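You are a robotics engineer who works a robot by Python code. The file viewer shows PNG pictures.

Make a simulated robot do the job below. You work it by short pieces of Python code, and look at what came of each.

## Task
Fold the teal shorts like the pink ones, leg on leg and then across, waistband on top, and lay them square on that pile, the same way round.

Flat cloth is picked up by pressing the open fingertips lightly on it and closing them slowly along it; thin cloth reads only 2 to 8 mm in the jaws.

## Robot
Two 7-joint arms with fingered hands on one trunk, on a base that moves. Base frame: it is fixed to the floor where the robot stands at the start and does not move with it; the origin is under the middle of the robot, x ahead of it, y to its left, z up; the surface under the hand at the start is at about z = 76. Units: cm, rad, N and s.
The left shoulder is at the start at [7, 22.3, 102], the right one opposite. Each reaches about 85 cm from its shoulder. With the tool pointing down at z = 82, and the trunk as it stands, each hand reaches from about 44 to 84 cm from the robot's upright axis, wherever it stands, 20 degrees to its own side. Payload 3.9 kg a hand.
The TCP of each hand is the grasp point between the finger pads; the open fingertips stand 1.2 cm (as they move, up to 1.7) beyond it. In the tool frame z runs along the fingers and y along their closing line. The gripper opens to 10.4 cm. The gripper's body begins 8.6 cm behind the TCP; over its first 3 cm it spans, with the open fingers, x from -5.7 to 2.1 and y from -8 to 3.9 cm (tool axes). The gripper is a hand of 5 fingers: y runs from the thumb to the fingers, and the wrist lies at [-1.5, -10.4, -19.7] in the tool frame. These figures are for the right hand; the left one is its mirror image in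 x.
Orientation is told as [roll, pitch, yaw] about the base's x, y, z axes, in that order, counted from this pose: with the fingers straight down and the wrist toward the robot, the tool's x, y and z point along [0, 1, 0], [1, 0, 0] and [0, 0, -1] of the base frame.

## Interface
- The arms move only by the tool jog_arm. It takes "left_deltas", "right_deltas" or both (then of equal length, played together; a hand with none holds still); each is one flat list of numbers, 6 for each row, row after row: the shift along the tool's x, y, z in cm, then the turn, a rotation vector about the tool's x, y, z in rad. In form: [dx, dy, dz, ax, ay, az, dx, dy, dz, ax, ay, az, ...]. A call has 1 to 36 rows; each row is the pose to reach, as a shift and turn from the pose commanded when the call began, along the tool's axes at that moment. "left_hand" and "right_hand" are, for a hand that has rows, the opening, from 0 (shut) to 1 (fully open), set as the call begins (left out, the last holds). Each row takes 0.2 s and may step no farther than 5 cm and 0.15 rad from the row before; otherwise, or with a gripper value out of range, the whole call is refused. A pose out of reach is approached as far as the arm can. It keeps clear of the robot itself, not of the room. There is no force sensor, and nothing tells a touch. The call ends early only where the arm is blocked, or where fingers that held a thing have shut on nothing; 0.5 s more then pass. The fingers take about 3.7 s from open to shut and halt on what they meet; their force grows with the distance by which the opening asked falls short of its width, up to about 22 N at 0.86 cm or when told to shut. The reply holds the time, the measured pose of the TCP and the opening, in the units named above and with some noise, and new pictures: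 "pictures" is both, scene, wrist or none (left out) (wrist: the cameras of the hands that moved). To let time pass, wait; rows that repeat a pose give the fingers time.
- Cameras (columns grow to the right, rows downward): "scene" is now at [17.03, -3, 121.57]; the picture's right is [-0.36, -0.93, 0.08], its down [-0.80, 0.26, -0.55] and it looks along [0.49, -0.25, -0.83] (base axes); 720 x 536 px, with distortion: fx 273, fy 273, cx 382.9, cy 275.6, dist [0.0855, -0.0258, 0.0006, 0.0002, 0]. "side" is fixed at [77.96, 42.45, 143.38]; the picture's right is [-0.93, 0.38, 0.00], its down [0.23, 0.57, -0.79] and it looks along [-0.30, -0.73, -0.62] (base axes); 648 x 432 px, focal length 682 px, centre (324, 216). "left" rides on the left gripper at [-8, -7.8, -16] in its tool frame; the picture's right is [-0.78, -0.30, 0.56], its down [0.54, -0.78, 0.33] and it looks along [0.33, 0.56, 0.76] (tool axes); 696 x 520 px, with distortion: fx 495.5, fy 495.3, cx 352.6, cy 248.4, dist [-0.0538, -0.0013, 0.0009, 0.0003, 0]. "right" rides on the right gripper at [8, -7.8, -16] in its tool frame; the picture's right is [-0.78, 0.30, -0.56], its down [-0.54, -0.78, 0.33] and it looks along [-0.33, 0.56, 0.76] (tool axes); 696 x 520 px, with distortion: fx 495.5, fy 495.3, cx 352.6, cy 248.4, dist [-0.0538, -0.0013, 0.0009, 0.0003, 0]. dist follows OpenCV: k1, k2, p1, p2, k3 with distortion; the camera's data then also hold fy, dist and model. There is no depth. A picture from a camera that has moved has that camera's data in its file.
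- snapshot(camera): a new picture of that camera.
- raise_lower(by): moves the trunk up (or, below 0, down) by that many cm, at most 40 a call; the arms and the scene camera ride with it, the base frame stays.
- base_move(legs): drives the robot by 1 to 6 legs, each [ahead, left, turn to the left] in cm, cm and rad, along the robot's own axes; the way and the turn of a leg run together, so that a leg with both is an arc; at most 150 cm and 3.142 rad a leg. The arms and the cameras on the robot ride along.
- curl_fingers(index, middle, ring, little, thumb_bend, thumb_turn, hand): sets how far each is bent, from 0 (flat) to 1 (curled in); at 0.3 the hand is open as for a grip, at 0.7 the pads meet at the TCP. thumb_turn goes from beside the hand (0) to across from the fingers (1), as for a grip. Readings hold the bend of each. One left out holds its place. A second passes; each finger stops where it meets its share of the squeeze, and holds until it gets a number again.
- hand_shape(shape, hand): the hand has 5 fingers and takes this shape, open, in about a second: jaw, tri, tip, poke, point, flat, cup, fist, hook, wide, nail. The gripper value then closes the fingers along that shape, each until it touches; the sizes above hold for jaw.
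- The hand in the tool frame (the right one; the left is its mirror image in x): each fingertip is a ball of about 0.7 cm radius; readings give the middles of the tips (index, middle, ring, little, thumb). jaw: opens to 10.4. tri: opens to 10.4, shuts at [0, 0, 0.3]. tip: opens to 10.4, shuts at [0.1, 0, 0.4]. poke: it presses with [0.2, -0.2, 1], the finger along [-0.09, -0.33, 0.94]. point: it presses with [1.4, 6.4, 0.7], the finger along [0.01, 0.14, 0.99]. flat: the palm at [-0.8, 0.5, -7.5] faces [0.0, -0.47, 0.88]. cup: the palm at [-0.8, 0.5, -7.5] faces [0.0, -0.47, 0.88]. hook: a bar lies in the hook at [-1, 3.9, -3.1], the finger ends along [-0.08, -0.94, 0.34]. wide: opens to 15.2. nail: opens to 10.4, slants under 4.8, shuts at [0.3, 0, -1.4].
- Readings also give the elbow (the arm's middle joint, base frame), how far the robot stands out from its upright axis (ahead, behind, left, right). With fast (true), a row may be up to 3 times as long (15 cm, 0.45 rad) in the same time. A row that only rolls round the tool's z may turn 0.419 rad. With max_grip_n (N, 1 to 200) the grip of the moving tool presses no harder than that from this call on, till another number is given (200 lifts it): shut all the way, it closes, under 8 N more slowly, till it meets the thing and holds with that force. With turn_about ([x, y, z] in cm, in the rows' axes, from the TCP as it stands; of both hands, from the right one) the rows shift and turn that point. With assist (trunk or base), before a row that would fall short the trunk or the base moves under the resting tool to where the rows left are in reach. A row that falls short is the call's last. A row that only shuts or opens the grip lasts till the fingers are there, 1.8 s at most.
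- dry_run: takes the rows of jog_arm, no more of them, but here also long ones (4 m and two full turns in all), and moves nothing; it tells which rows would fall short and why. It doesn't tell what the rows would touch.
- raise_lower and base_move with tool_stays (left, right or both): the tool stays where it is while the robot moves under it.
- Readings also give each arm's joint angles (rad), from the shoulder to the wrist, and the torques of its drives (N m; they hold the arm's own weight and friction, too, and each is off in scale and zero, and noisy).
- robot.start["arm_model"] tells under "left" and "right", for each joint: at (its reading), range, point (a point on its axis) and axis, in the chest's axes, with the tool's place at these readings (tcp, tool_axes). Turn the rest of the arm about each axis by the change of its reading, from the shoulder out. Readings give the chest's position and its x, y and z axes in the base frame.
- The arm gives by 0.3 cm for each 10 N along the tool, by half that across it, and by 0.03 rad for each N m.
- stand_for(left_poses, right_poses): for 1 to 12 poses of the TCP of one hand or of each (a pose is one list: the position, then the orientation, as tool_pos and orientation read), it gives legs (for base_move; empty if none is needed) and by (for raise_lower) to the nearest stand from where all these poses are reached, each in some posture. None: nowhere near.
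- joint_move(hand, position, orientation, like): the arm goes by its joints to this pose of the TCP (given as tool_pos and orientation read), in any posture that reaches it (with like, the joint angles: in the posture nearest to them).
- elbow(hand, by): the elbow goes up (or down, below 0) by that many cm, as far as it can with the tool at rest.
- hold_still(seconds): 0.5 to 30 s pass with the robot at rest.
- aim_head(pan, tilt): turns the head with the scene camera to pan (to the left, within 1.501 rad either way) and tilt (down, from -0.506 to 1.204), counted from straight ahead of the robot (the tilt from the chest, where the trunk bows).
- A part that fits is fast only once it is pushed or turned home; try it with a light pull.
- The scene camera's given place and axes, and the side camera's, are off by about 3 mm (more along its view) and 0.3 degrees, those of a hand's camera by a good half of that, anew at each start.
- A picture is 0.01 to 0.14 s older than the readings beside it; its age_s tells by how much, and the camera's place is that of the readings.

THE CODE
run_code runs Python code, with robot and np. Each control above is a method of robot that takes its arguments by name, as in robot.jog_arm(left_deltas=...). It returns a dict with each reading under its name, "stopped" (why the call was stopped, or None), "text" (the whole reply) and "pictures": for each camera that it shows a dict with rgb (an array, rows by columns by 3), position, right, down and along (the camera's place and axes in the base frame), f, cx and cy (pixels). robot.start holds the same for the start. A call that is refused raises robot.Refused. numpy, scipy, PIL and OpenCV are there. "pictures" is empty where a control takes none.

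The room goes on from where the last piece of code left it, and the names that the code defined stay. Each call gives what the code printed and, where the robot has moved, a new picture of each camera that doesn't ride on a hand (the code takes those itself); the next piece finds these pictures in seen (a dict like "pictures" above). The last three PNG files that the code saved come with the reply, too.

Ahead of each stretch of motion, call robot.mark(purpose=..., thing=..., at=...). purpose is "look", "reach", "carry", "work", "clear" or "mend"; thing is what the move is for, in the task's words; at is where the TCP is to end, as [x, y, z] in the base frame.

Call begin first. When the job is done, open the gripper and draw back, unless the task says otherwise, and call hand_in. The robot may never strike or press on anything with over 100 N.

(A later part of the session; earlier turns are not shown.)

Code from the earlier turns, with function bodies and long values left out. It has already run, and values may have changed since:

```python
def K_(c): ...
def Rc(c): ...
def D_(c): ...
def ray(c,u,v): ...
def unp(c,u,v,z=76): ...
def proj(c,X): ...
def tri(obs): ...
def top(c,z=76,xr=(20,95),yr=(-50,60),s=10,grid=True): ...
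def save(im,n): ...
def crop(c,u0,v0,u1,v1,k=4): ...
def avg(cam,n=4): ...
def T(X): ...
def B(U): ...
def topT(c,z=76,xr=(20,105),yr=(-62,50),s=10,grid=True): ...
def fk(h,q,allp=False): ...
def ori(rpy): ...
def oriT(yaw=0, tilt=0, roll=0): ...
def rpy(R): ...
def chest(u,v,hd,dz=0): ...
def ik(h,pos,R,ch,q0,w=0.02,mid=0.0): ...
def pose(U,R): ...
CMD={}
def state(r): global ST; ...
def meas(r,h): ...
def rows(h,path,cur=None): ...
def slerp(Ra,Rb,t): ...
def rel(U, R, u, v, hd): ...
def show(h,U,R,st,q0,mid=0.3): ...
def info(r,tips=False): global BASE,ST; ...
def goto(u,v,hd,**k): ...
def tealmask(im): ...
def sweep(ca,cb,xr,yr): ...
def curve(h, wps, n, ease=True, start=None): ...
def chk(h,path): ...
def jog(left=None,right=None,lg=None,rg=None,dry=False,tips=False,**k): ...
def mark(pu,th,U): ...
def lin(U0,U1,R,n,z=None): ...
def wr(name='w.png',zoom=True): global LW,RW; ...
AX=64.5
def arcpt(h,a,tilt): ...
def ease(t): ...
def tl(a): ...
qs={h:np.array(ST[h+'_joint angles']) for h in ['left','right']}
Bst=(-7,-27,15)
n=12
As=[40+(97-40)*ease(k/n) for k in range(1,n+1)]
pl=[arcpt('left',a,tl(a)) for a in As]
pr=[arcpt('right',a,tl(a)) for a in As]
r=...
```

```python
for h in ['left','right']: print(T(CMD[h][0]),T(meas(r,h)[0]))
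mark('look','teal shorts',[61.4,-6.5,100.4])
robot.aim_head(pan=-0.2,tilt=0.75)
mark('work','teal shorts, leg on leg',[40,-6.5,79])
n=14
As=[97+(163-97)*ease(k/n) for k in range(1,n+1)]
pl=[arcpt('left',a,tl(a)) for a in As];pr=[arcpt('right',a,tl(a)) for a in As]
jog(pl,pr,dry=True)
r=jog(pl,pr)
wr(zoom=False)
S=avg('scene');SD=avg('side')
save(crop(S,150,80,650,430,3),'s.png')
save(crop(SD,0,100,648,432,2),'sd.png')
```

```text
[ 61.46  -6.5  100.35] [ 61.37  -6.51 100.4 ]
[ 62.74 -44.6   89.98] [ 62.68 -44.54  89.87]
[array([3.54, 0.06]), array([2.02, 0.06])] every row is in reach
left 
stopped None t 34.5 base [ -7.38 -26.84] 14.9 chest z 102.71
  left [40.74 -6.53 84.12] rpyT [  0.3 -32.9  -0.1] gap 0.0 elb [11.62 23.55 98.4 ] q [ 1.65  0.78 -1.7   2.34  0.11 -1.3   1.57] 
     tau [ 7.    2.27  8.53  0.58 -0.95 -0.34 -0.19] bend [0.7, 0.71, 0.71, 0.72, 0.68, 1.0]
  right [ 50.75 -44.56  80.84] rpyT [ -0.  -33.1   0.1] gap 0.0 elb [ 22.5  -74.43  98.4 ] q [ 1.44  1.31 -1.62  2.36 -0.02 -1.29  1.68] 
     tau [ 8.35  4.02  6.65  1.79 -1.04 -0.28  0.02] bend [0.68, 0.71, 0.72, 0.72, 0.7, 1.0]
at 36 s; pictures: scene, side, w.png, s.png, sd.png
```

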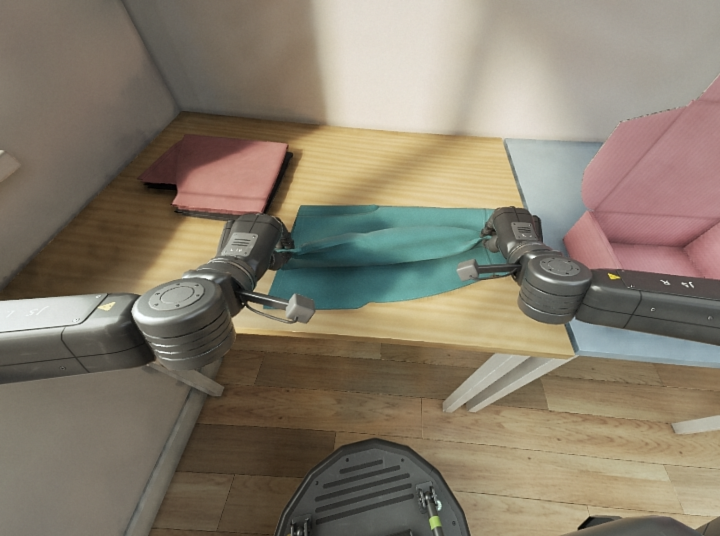

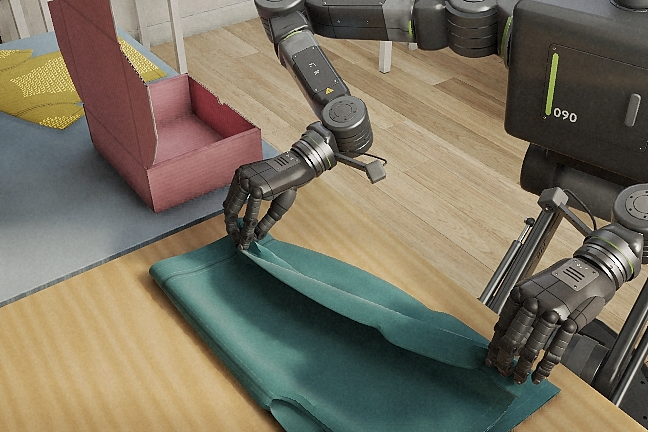

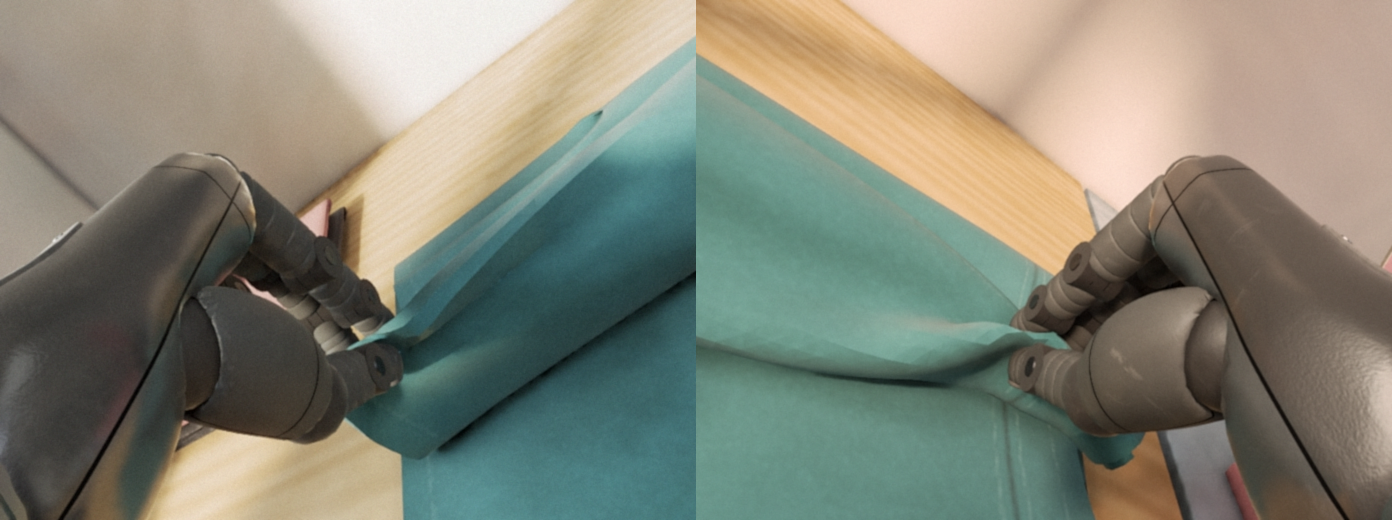

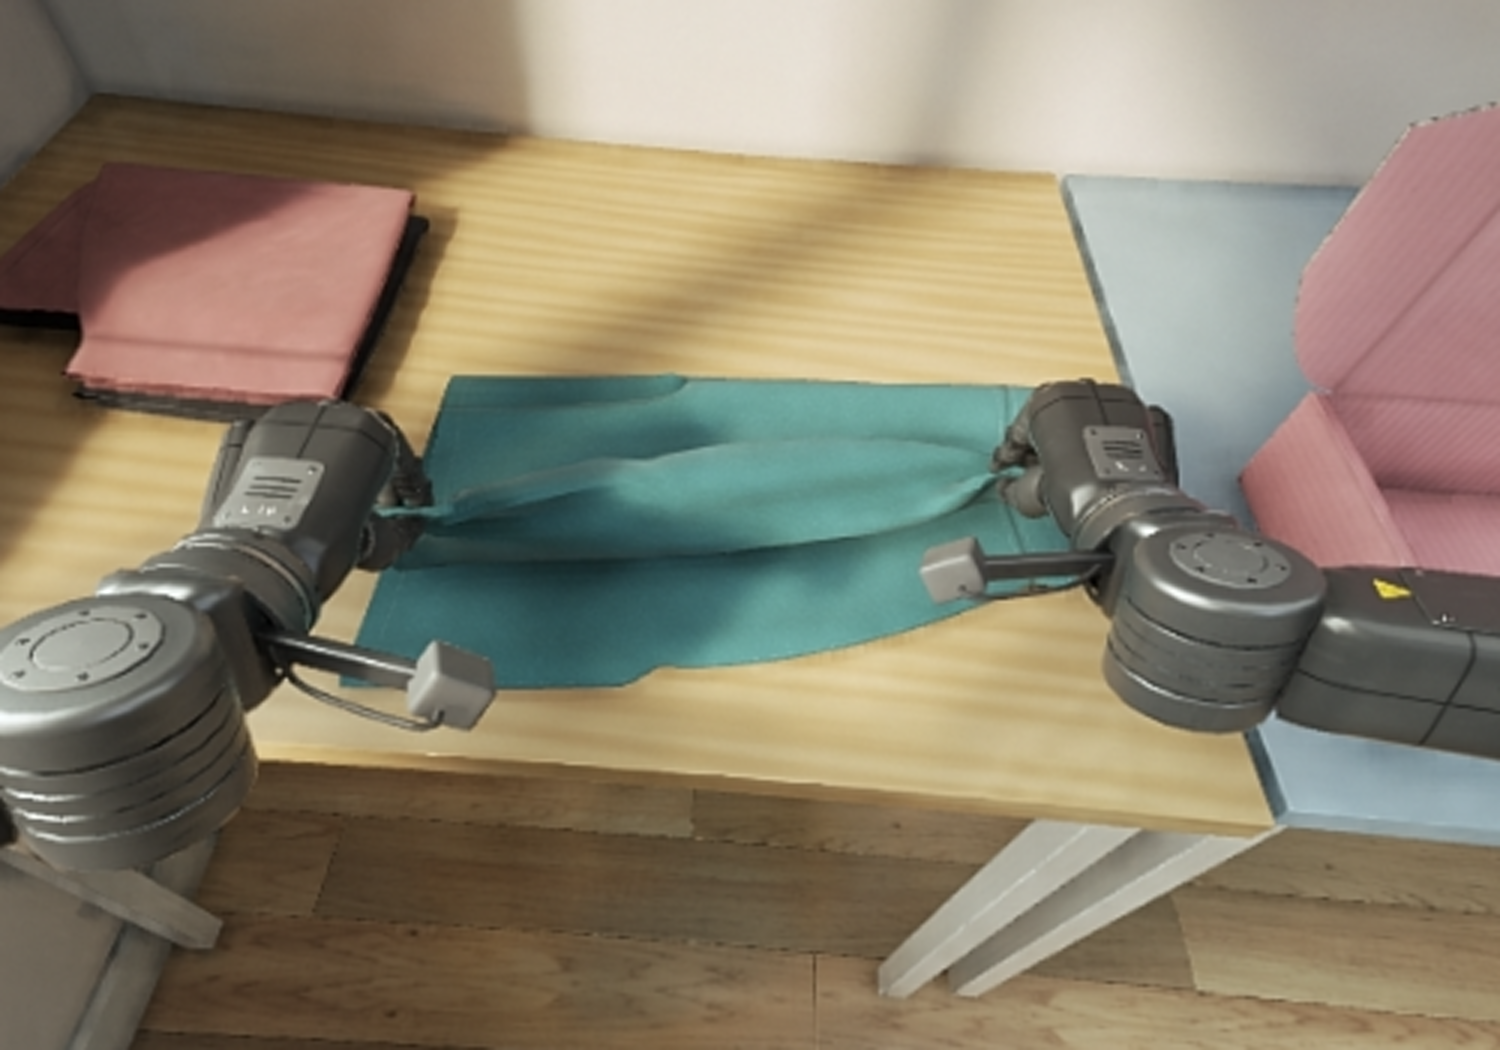

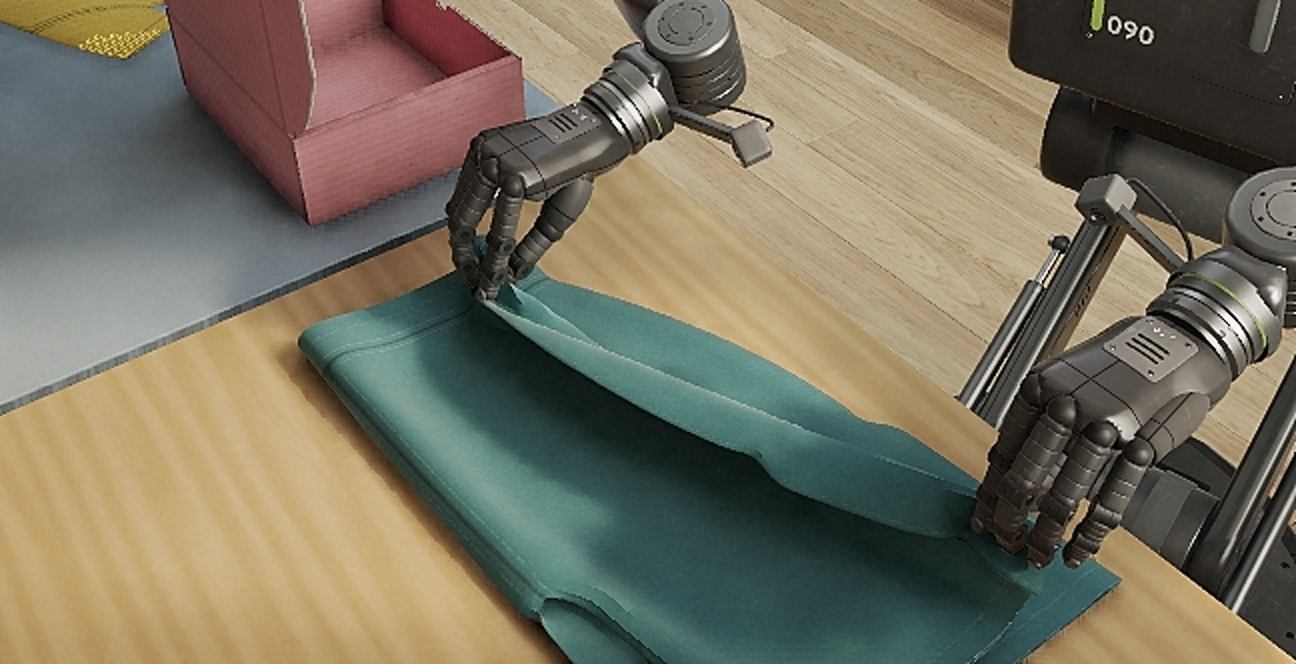

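```python
save(np.hstack([topT(S,77,(28,75),(-56,4),14),topT(SD,77,(28,75),(-56,4),14)]),'t1.png')
LW=avg('left');RW=avg('right')
save(np.hstack([topT(LW,77,(28,75),(-36,4),16),topT(RW,77,(28,75),(-56,-16),16)]),'t2.png')
save(np.hstack([crop(LW,250,200,520,500,3),crop(RW,230,200,500,500,3)]),'w2.png')
print('inner hem corner',T(tri([(S,150+452/3,80+376/3),(LW,394.5,267)])[0]))
print('waist fold',T(unp(SD,150,272,77.5)),T(unp(SD,271,407,77)))
```

```text
inner hem corner [60.81 -2.8  76.31]
waist fold [ 63.52 -49.81  77.5 ] [ 62.08 -20.84  77.  ]
at 36 s; pictures: t1.png, t2.png, w2.png
```

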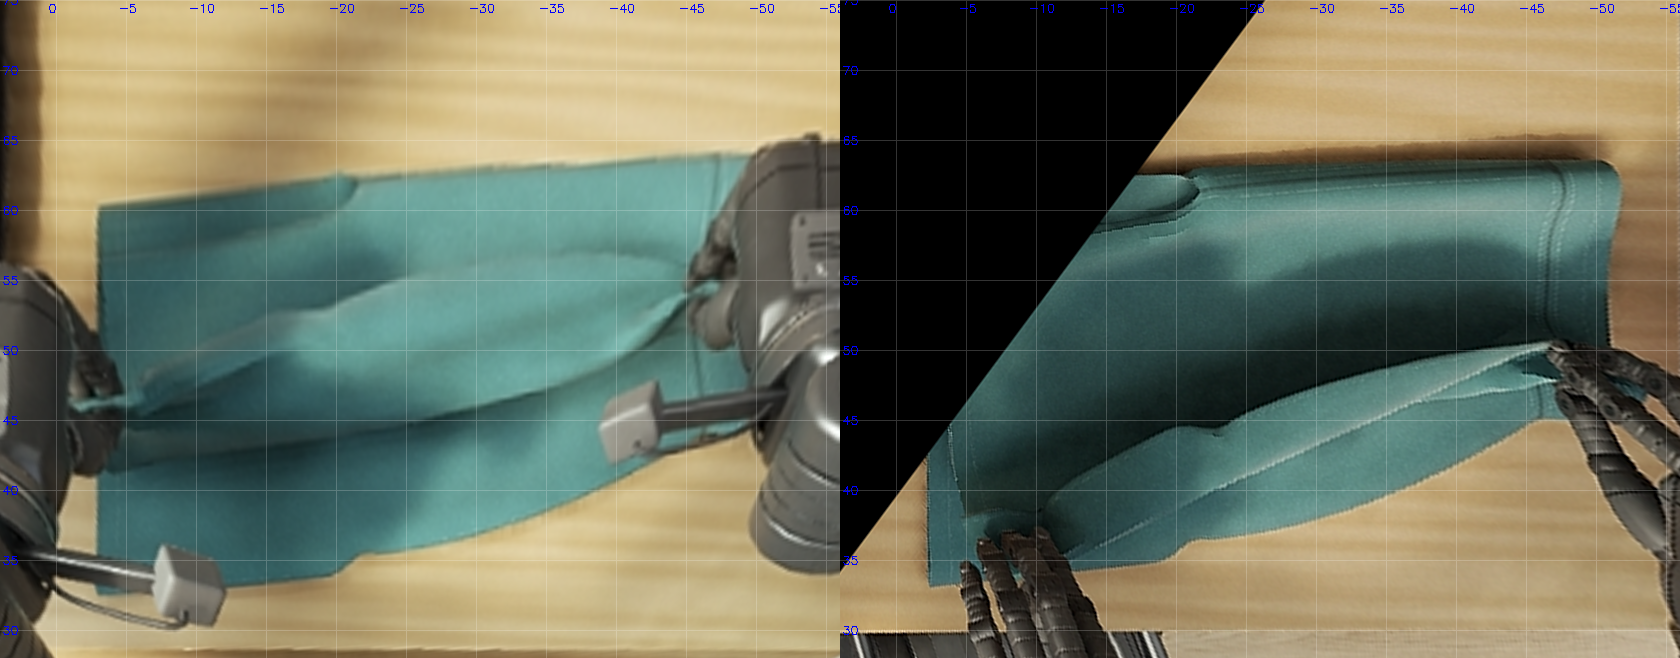

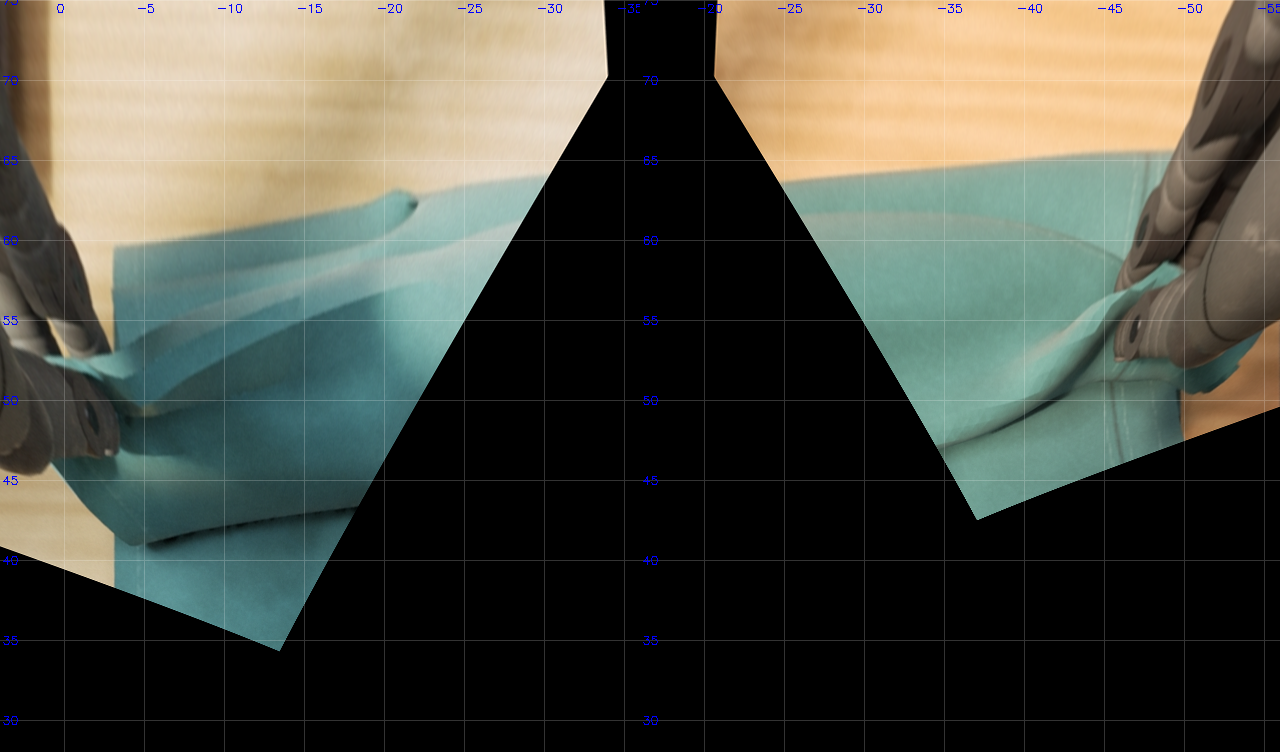

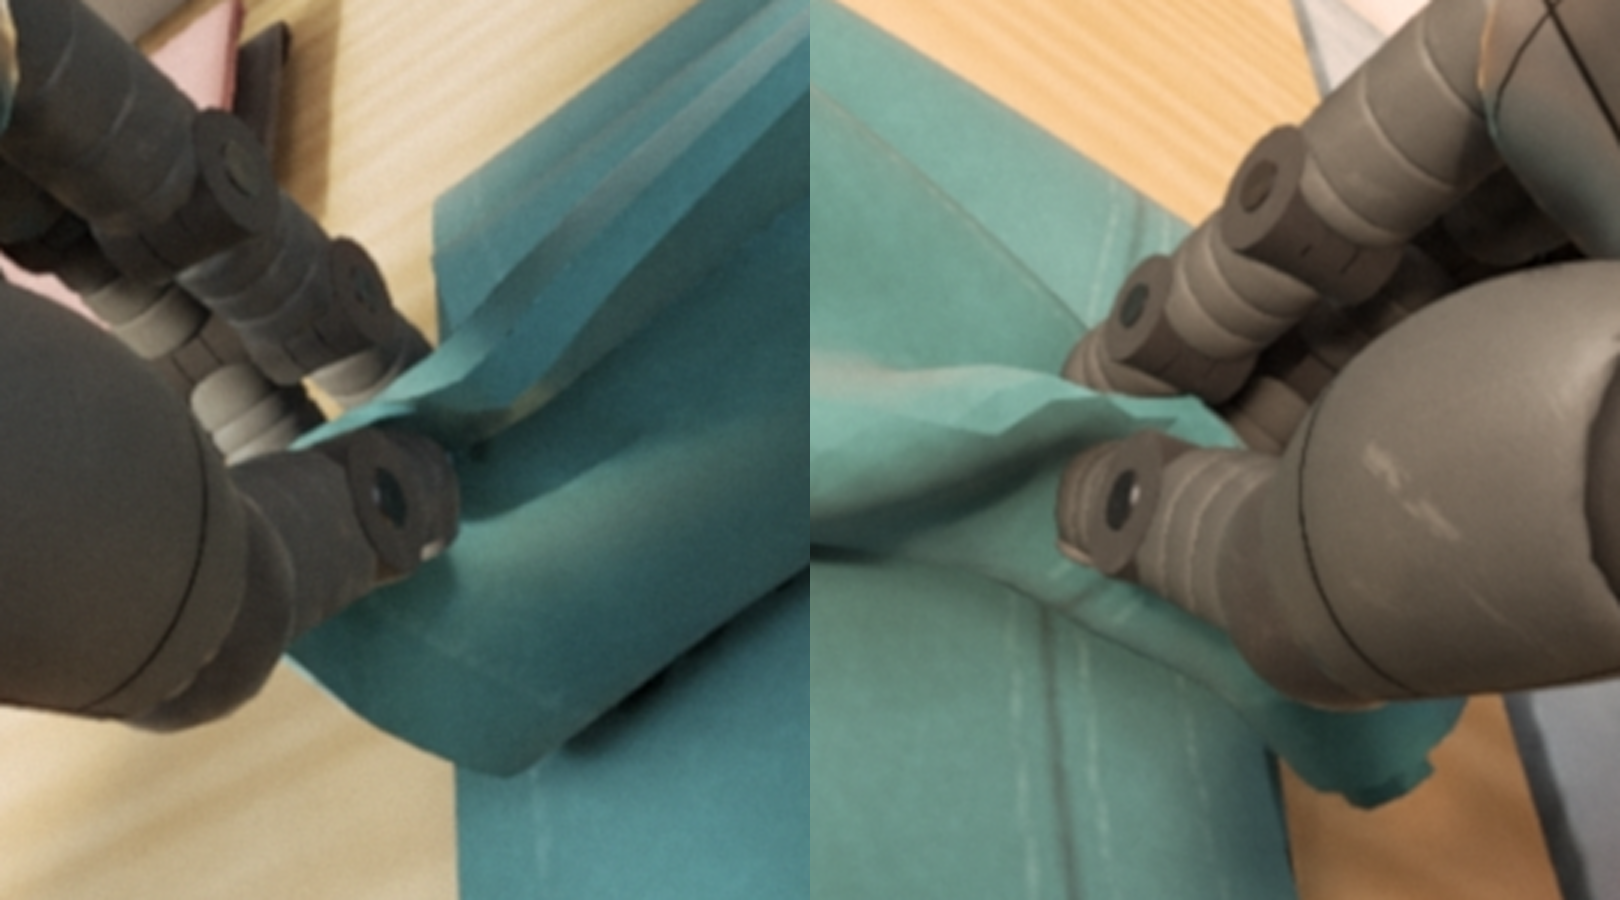

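```python
mark('mend','teal shorts, leg on leg',[61,-6.5,99])
pl=curve('left',[([48,-6.3,92],oriT(0,25)),([56,-6.1,98.8],oriT(0,18)),([61.3,-6.0,99.2],oriT(0,15))],14)
pr=curve('right',[([55,-44.4,85],oriT(0,25)),([60,-44.2,88.8],oriT(0,18)),([63.2,-44.1,89.3],oriT(0,15))],14)
jog(pl,pr,dry=True)
r=jog(pl,pr)
def views(z=77):
    global S,SD,LW,RW
    S=avg('scene',3);SD=avg('side',3);LW=avg('left',3);RW=avg('right',3)
    save(np.hstack([LW['rgb'],RW['rgb']]),'w.png')
    save(crop(S,150,50,650,400,3),'s.png')
    save(np.hstack([topT(S,z,(26,75),(-56,4),14),topT(SD,z,(26,75),(-56,4),14)]),'t1.png')
views()
```

```text
[array([3.66, 0.04]), array([2.06, 0.04])] every row is in reach
left 
stopped None t 39.7 base [ -7.38 -26.84] 14.9 chest z 102.76
  left [61.1  -5.93 99.3 ] rpyT [  0.1 -14.8  -0. ] gap 0.0 elb [ 21.25  12.4  109.5 ] q [ 2.01  0.32 -1.5   1.23  1.14 -1.07  0.77] 
     tau [12.45  1.78  9.17 -1.1  -0.66  0.48 -0.07] bend [0.69, 0.71, 0.71, 0.72, 0.69, 1.0]
  right [ 63.1  -44.    89.25] rpyT [ -0.1 -14.9   0.1] gap 0.0 elb [ 29.01 -69.19 102.7 ] q [ 1.81  1.07 -1.49  1.78  0.83 -1.18  1.09] 
     tau [14.11 -0.15  8.42  0.34 -0.79  0.17  0.03] bend [0.68, 0.71, 0.72, 0.72, 0.7, 1.0]
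at 40 s; pictures: scene, side, w.png, s.png, t1.png
```

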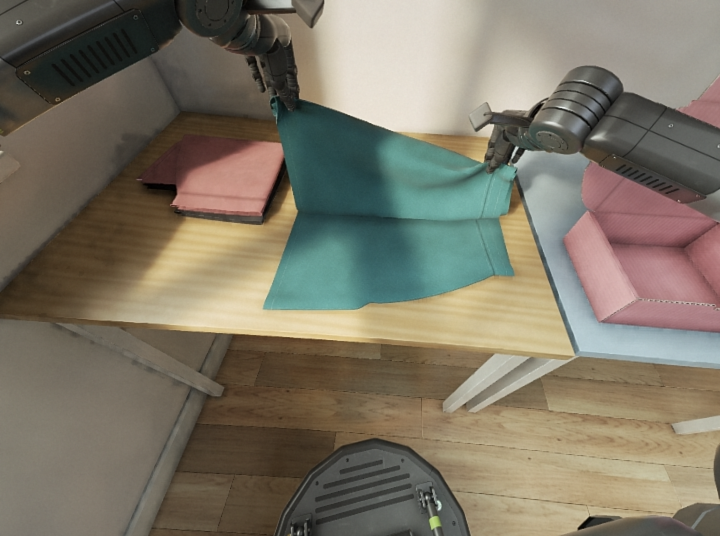

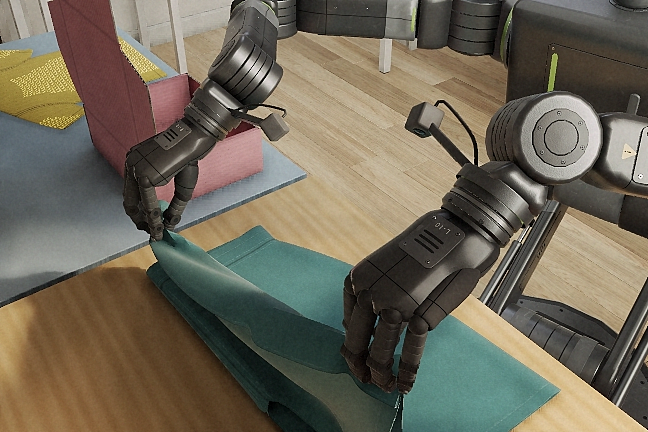

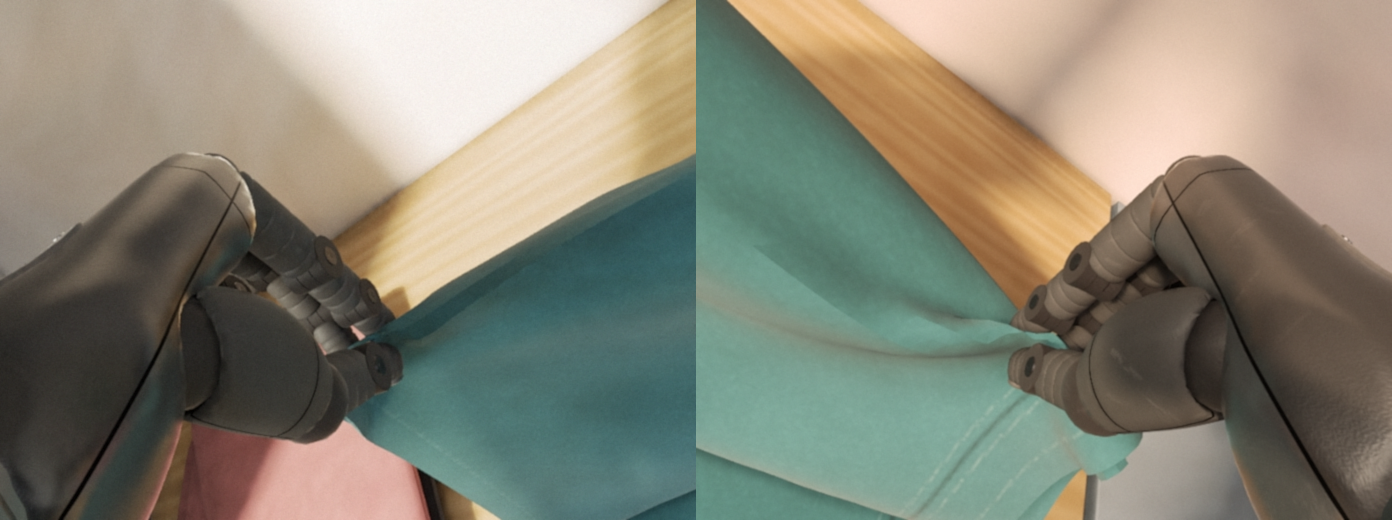

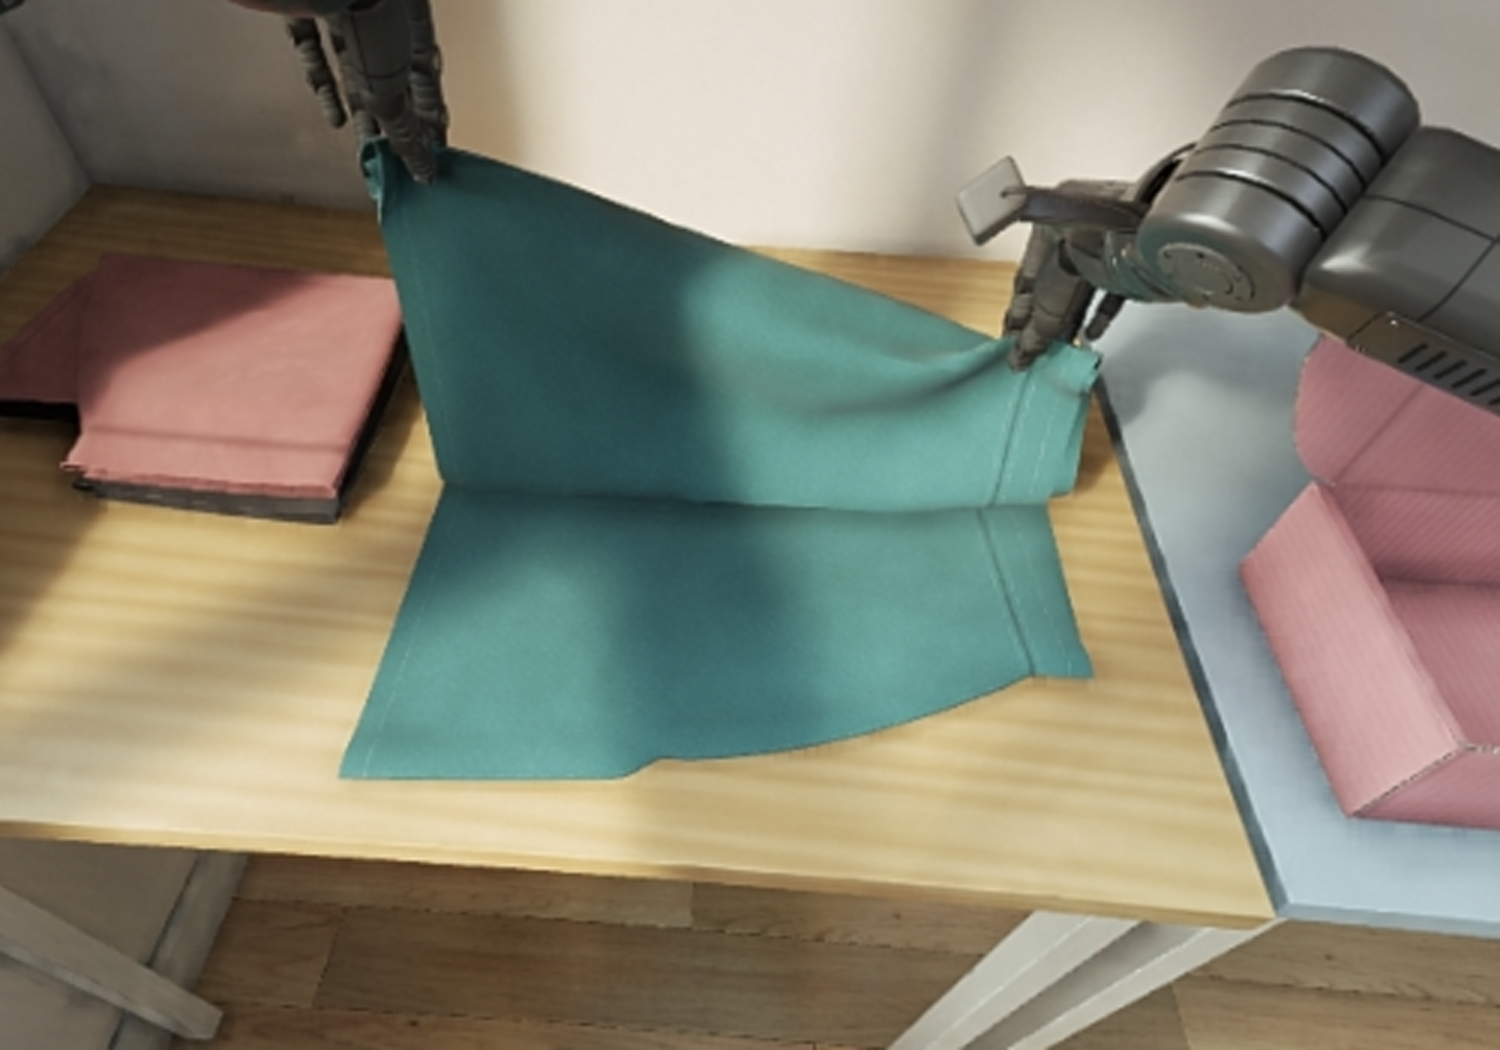

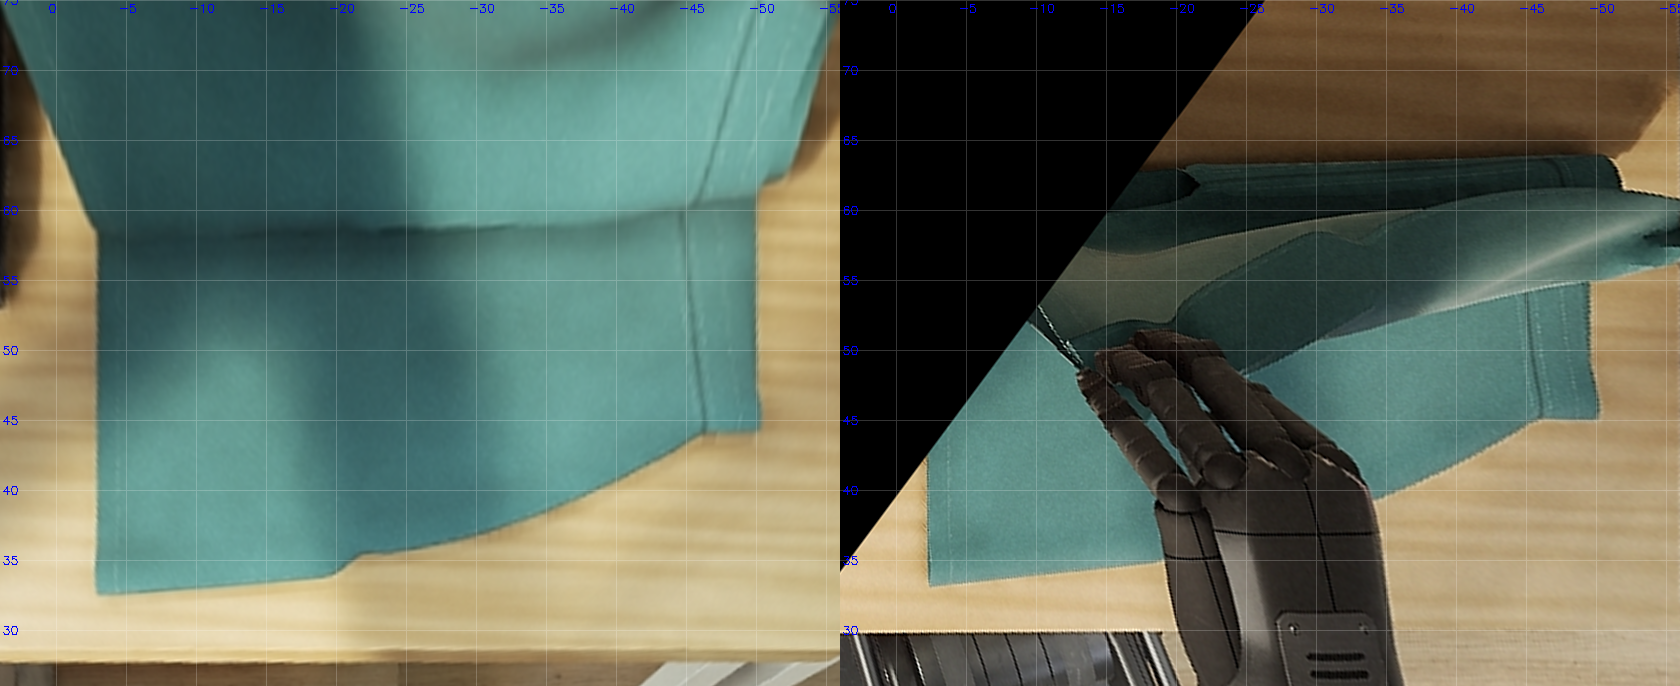

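```python
pl=curve('left',[([63,-6.0,101.2],oriT(0,15)),([65,-6.0,101.5],oriT(0,15))],7)
pr=curve('right',[([64.5,-44.1,91],oriT(0,15)),([66,-44.1,91.3],oriT(0,15))],7)
jog(pl,pr,dry=True)
r=jog(pl,pr)
views()
```

```text
[array([1.03, 0.  ]), array([0.82, 0.  ])] every row is in reach
left 
stopped None t 41.9 base [ -7.38 -26.84] 14.9 chest z 102.76
  left [ 64.79  -5.89 101.56] rpyT [  0.1 -14.8  -0. ] gap 0.0 elb [ 23.02   8.44 110.1 ] q [ 2.02  0.19 -1.46  0.94  1.21 -1.05  0.59] 
     tau [12.62  2.55  7.74 -0.59 -0.62  0.82 -0.11] bend [0.69, 0.71, 0.71, 0.72, 0.69, 1.0]
  right [ 65.92 -43.95  91.28] rpyT [ -0.1 -14.9   0.1] gap 0.0 elb [ 30.32 -67.67 103.3 ] q [ 1.84  1.01 -1.46  1.65  0.87 -1.17  1.  ] 
     tau [14.54 -0.32  8.21 -0.05 -0.85  0.26  0.07] bend [0.68, 0.71, 0.72, 0.72, 0.7, 1.0]
at 44 s; pictures: scene, side, w.png, s.png, t1.png
```

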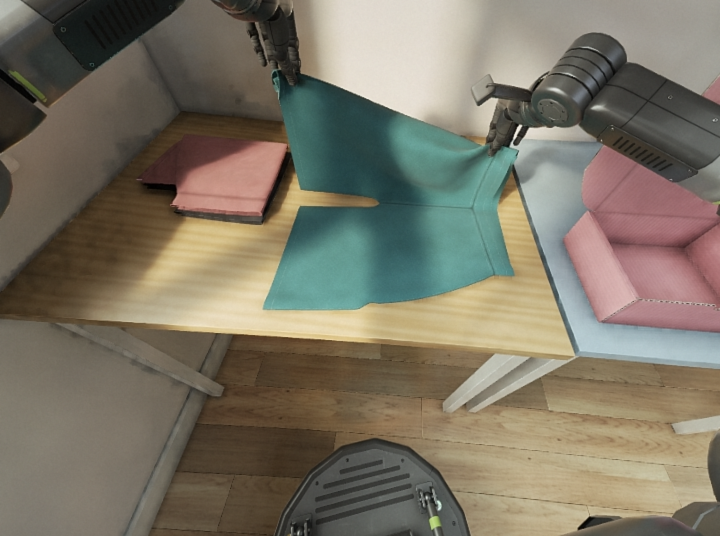

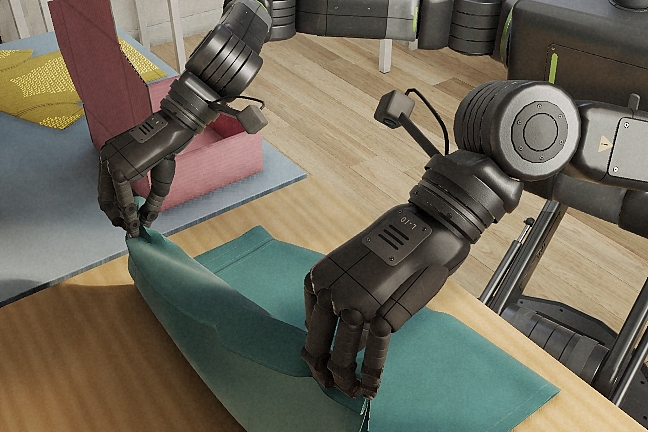

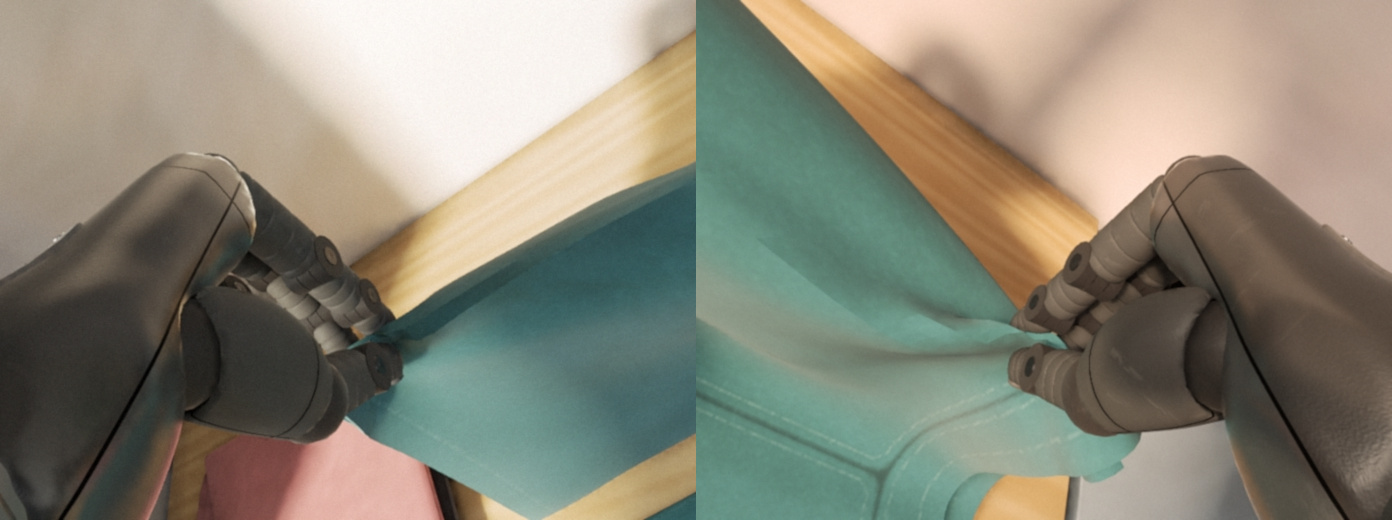

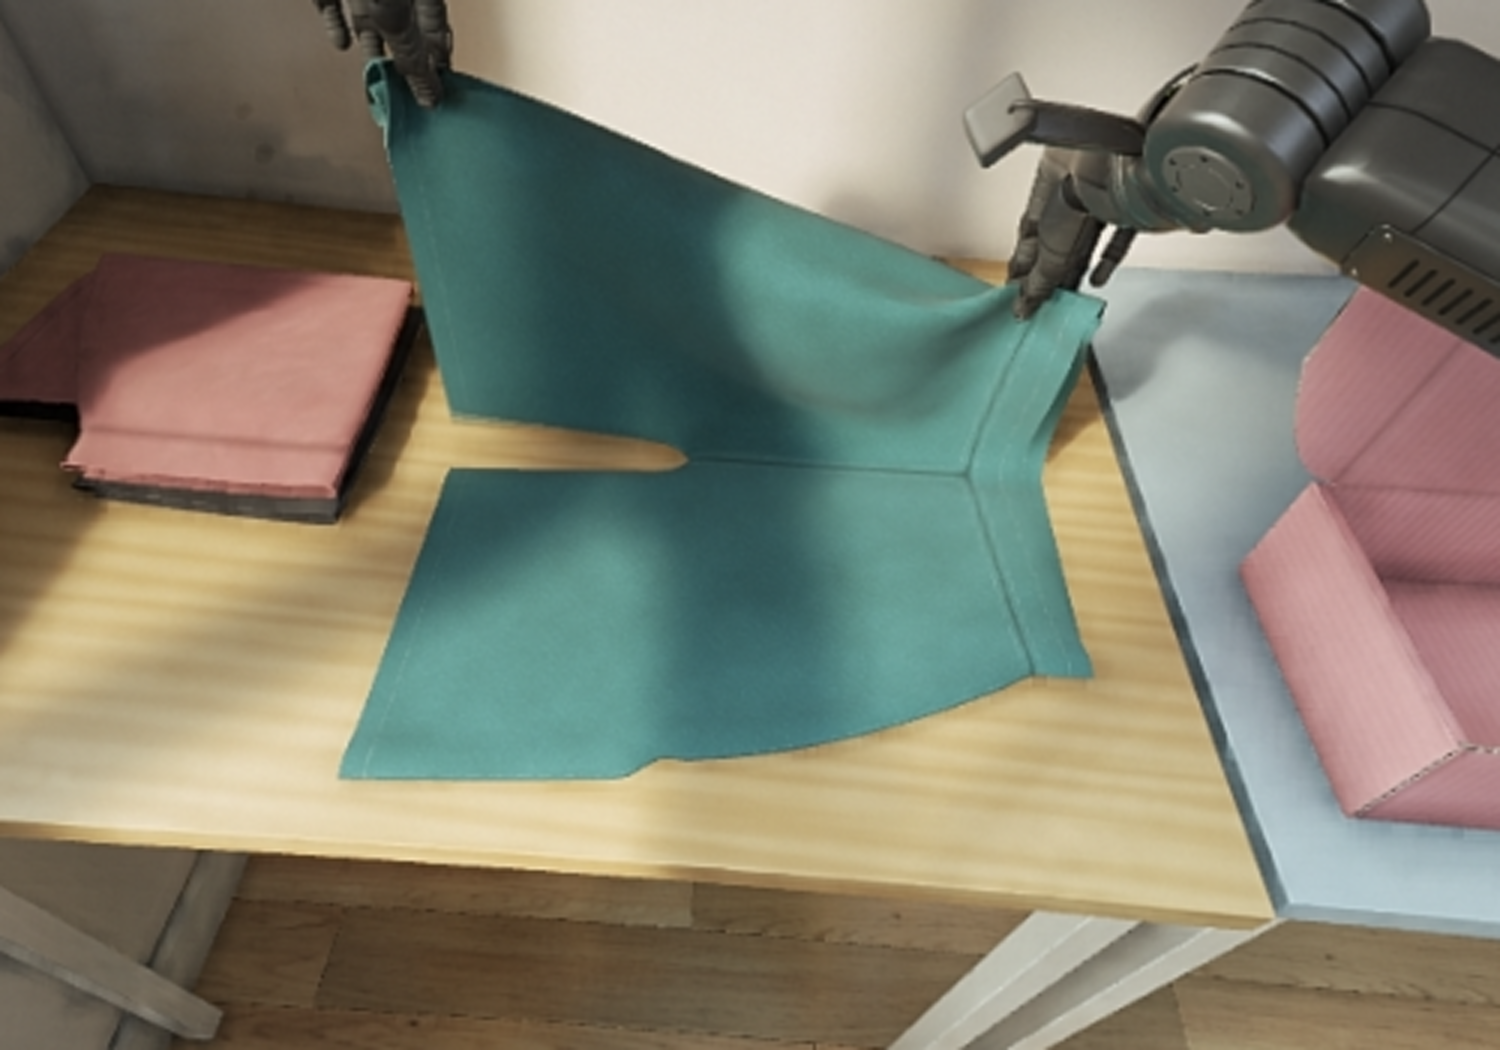

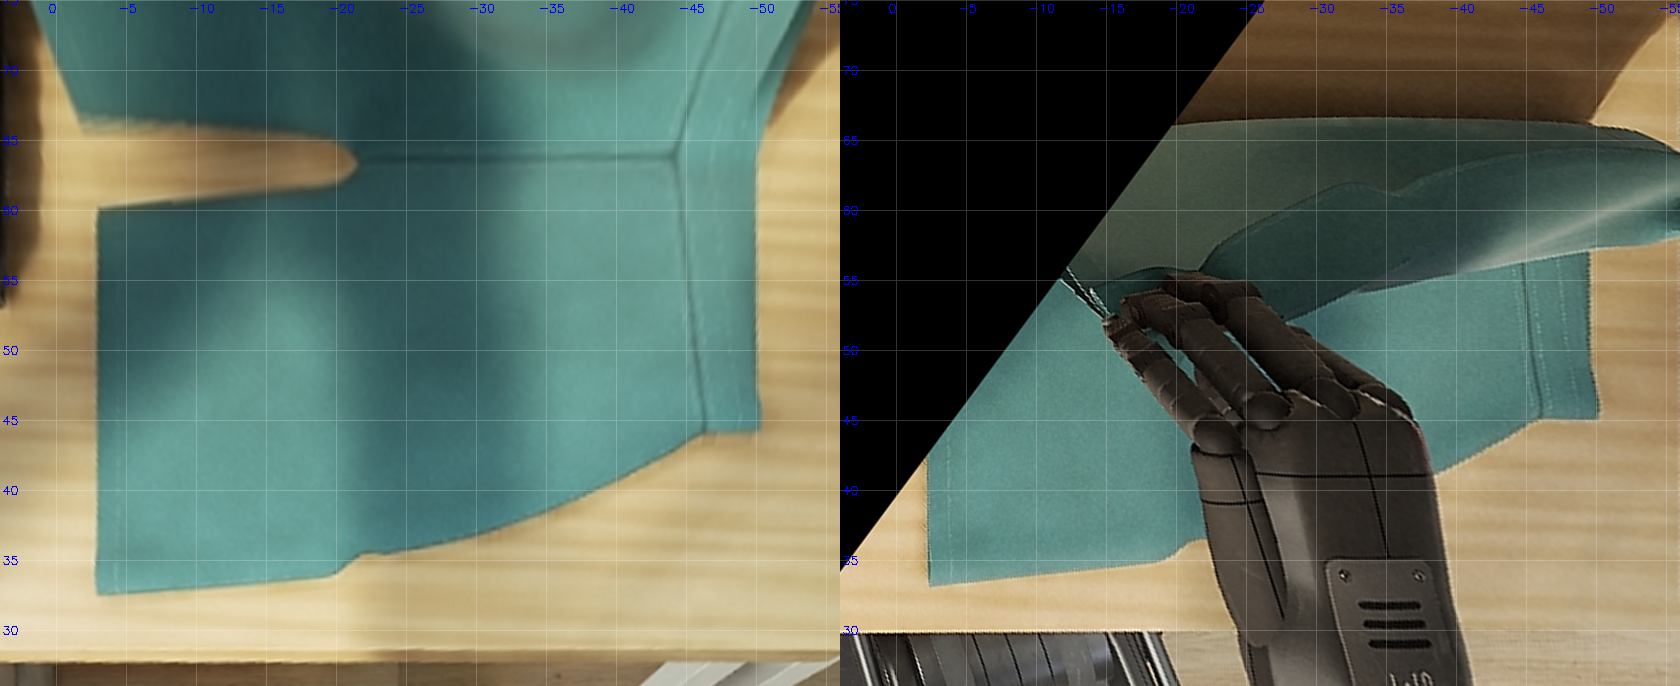

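```python
X,e=tri([(S,150+450/3,50+415/3),(LW,543,518)]);print(T(X),e)
pl=curve('left',[([59.8,-6.2,101.0],oriT(0,17)),([56,-6.3,98.2],oriT(0,21)),([50,-6.4,92.7],oriT(0,28)),([43,-6.4,85.3],oriT(0,38))],20)
pr=curve('right',[([62.8,-44.3,90.6],oriT(0,17)),([60,-44.4,88.7],oriT(0,21)),([56,-44.5,85.5],oriT(0,28)),([51.7,-44.5,82],oriT(0,38))],20)
jog(pl,pr,dry=True)
mark('work','teal shorts, leg on leg',[37.5,-6.4,80])
r=jog(pl,pr)
views()
```

```text
[62.52 -3.46 79.97] [array([1.2, 0.1]), array([-3.5,  2.1])]
[array([2.51, 0.04]), array([1.56, 0.04])] every row is in reach
left 
stopped None t 48.0 base [ -7.38 -26.84] 14.9 chest z 102.62
  left [42.74 -6.27 85.43] rpyT [  0.2 -37.9  -0. ] gap 0.0 elb [11.79 23.4  98.  ] q [ 1.64  0.78 -1.69  2.3   0.02 -1.27  1.59] 
     tau [ 7.6   1.73  8.56  1.56 -0.87 -0.36 -0.09] bend [0.69, 0.71, 0.71, 0.72, 0.69, 1.0]
  right [ 51.57 -44.38  82.06] rpyT [ -0.2 -37.9   0.2] gap 0.0 elb [ 22.89 -74.12  98.5 ] q [ 1.48  1.3  -1.67  2.35 -0.12 -1.31  1.73] 
     tau [ 8.92  3.11  6.54  1.94 -0.92 -0.33  0.05] bend [0.68, 0.71, 0.72, 0.72, 0.7, 1.0]
at 48 s; pictures: scene, side, w.png, s.png, t1.png
```

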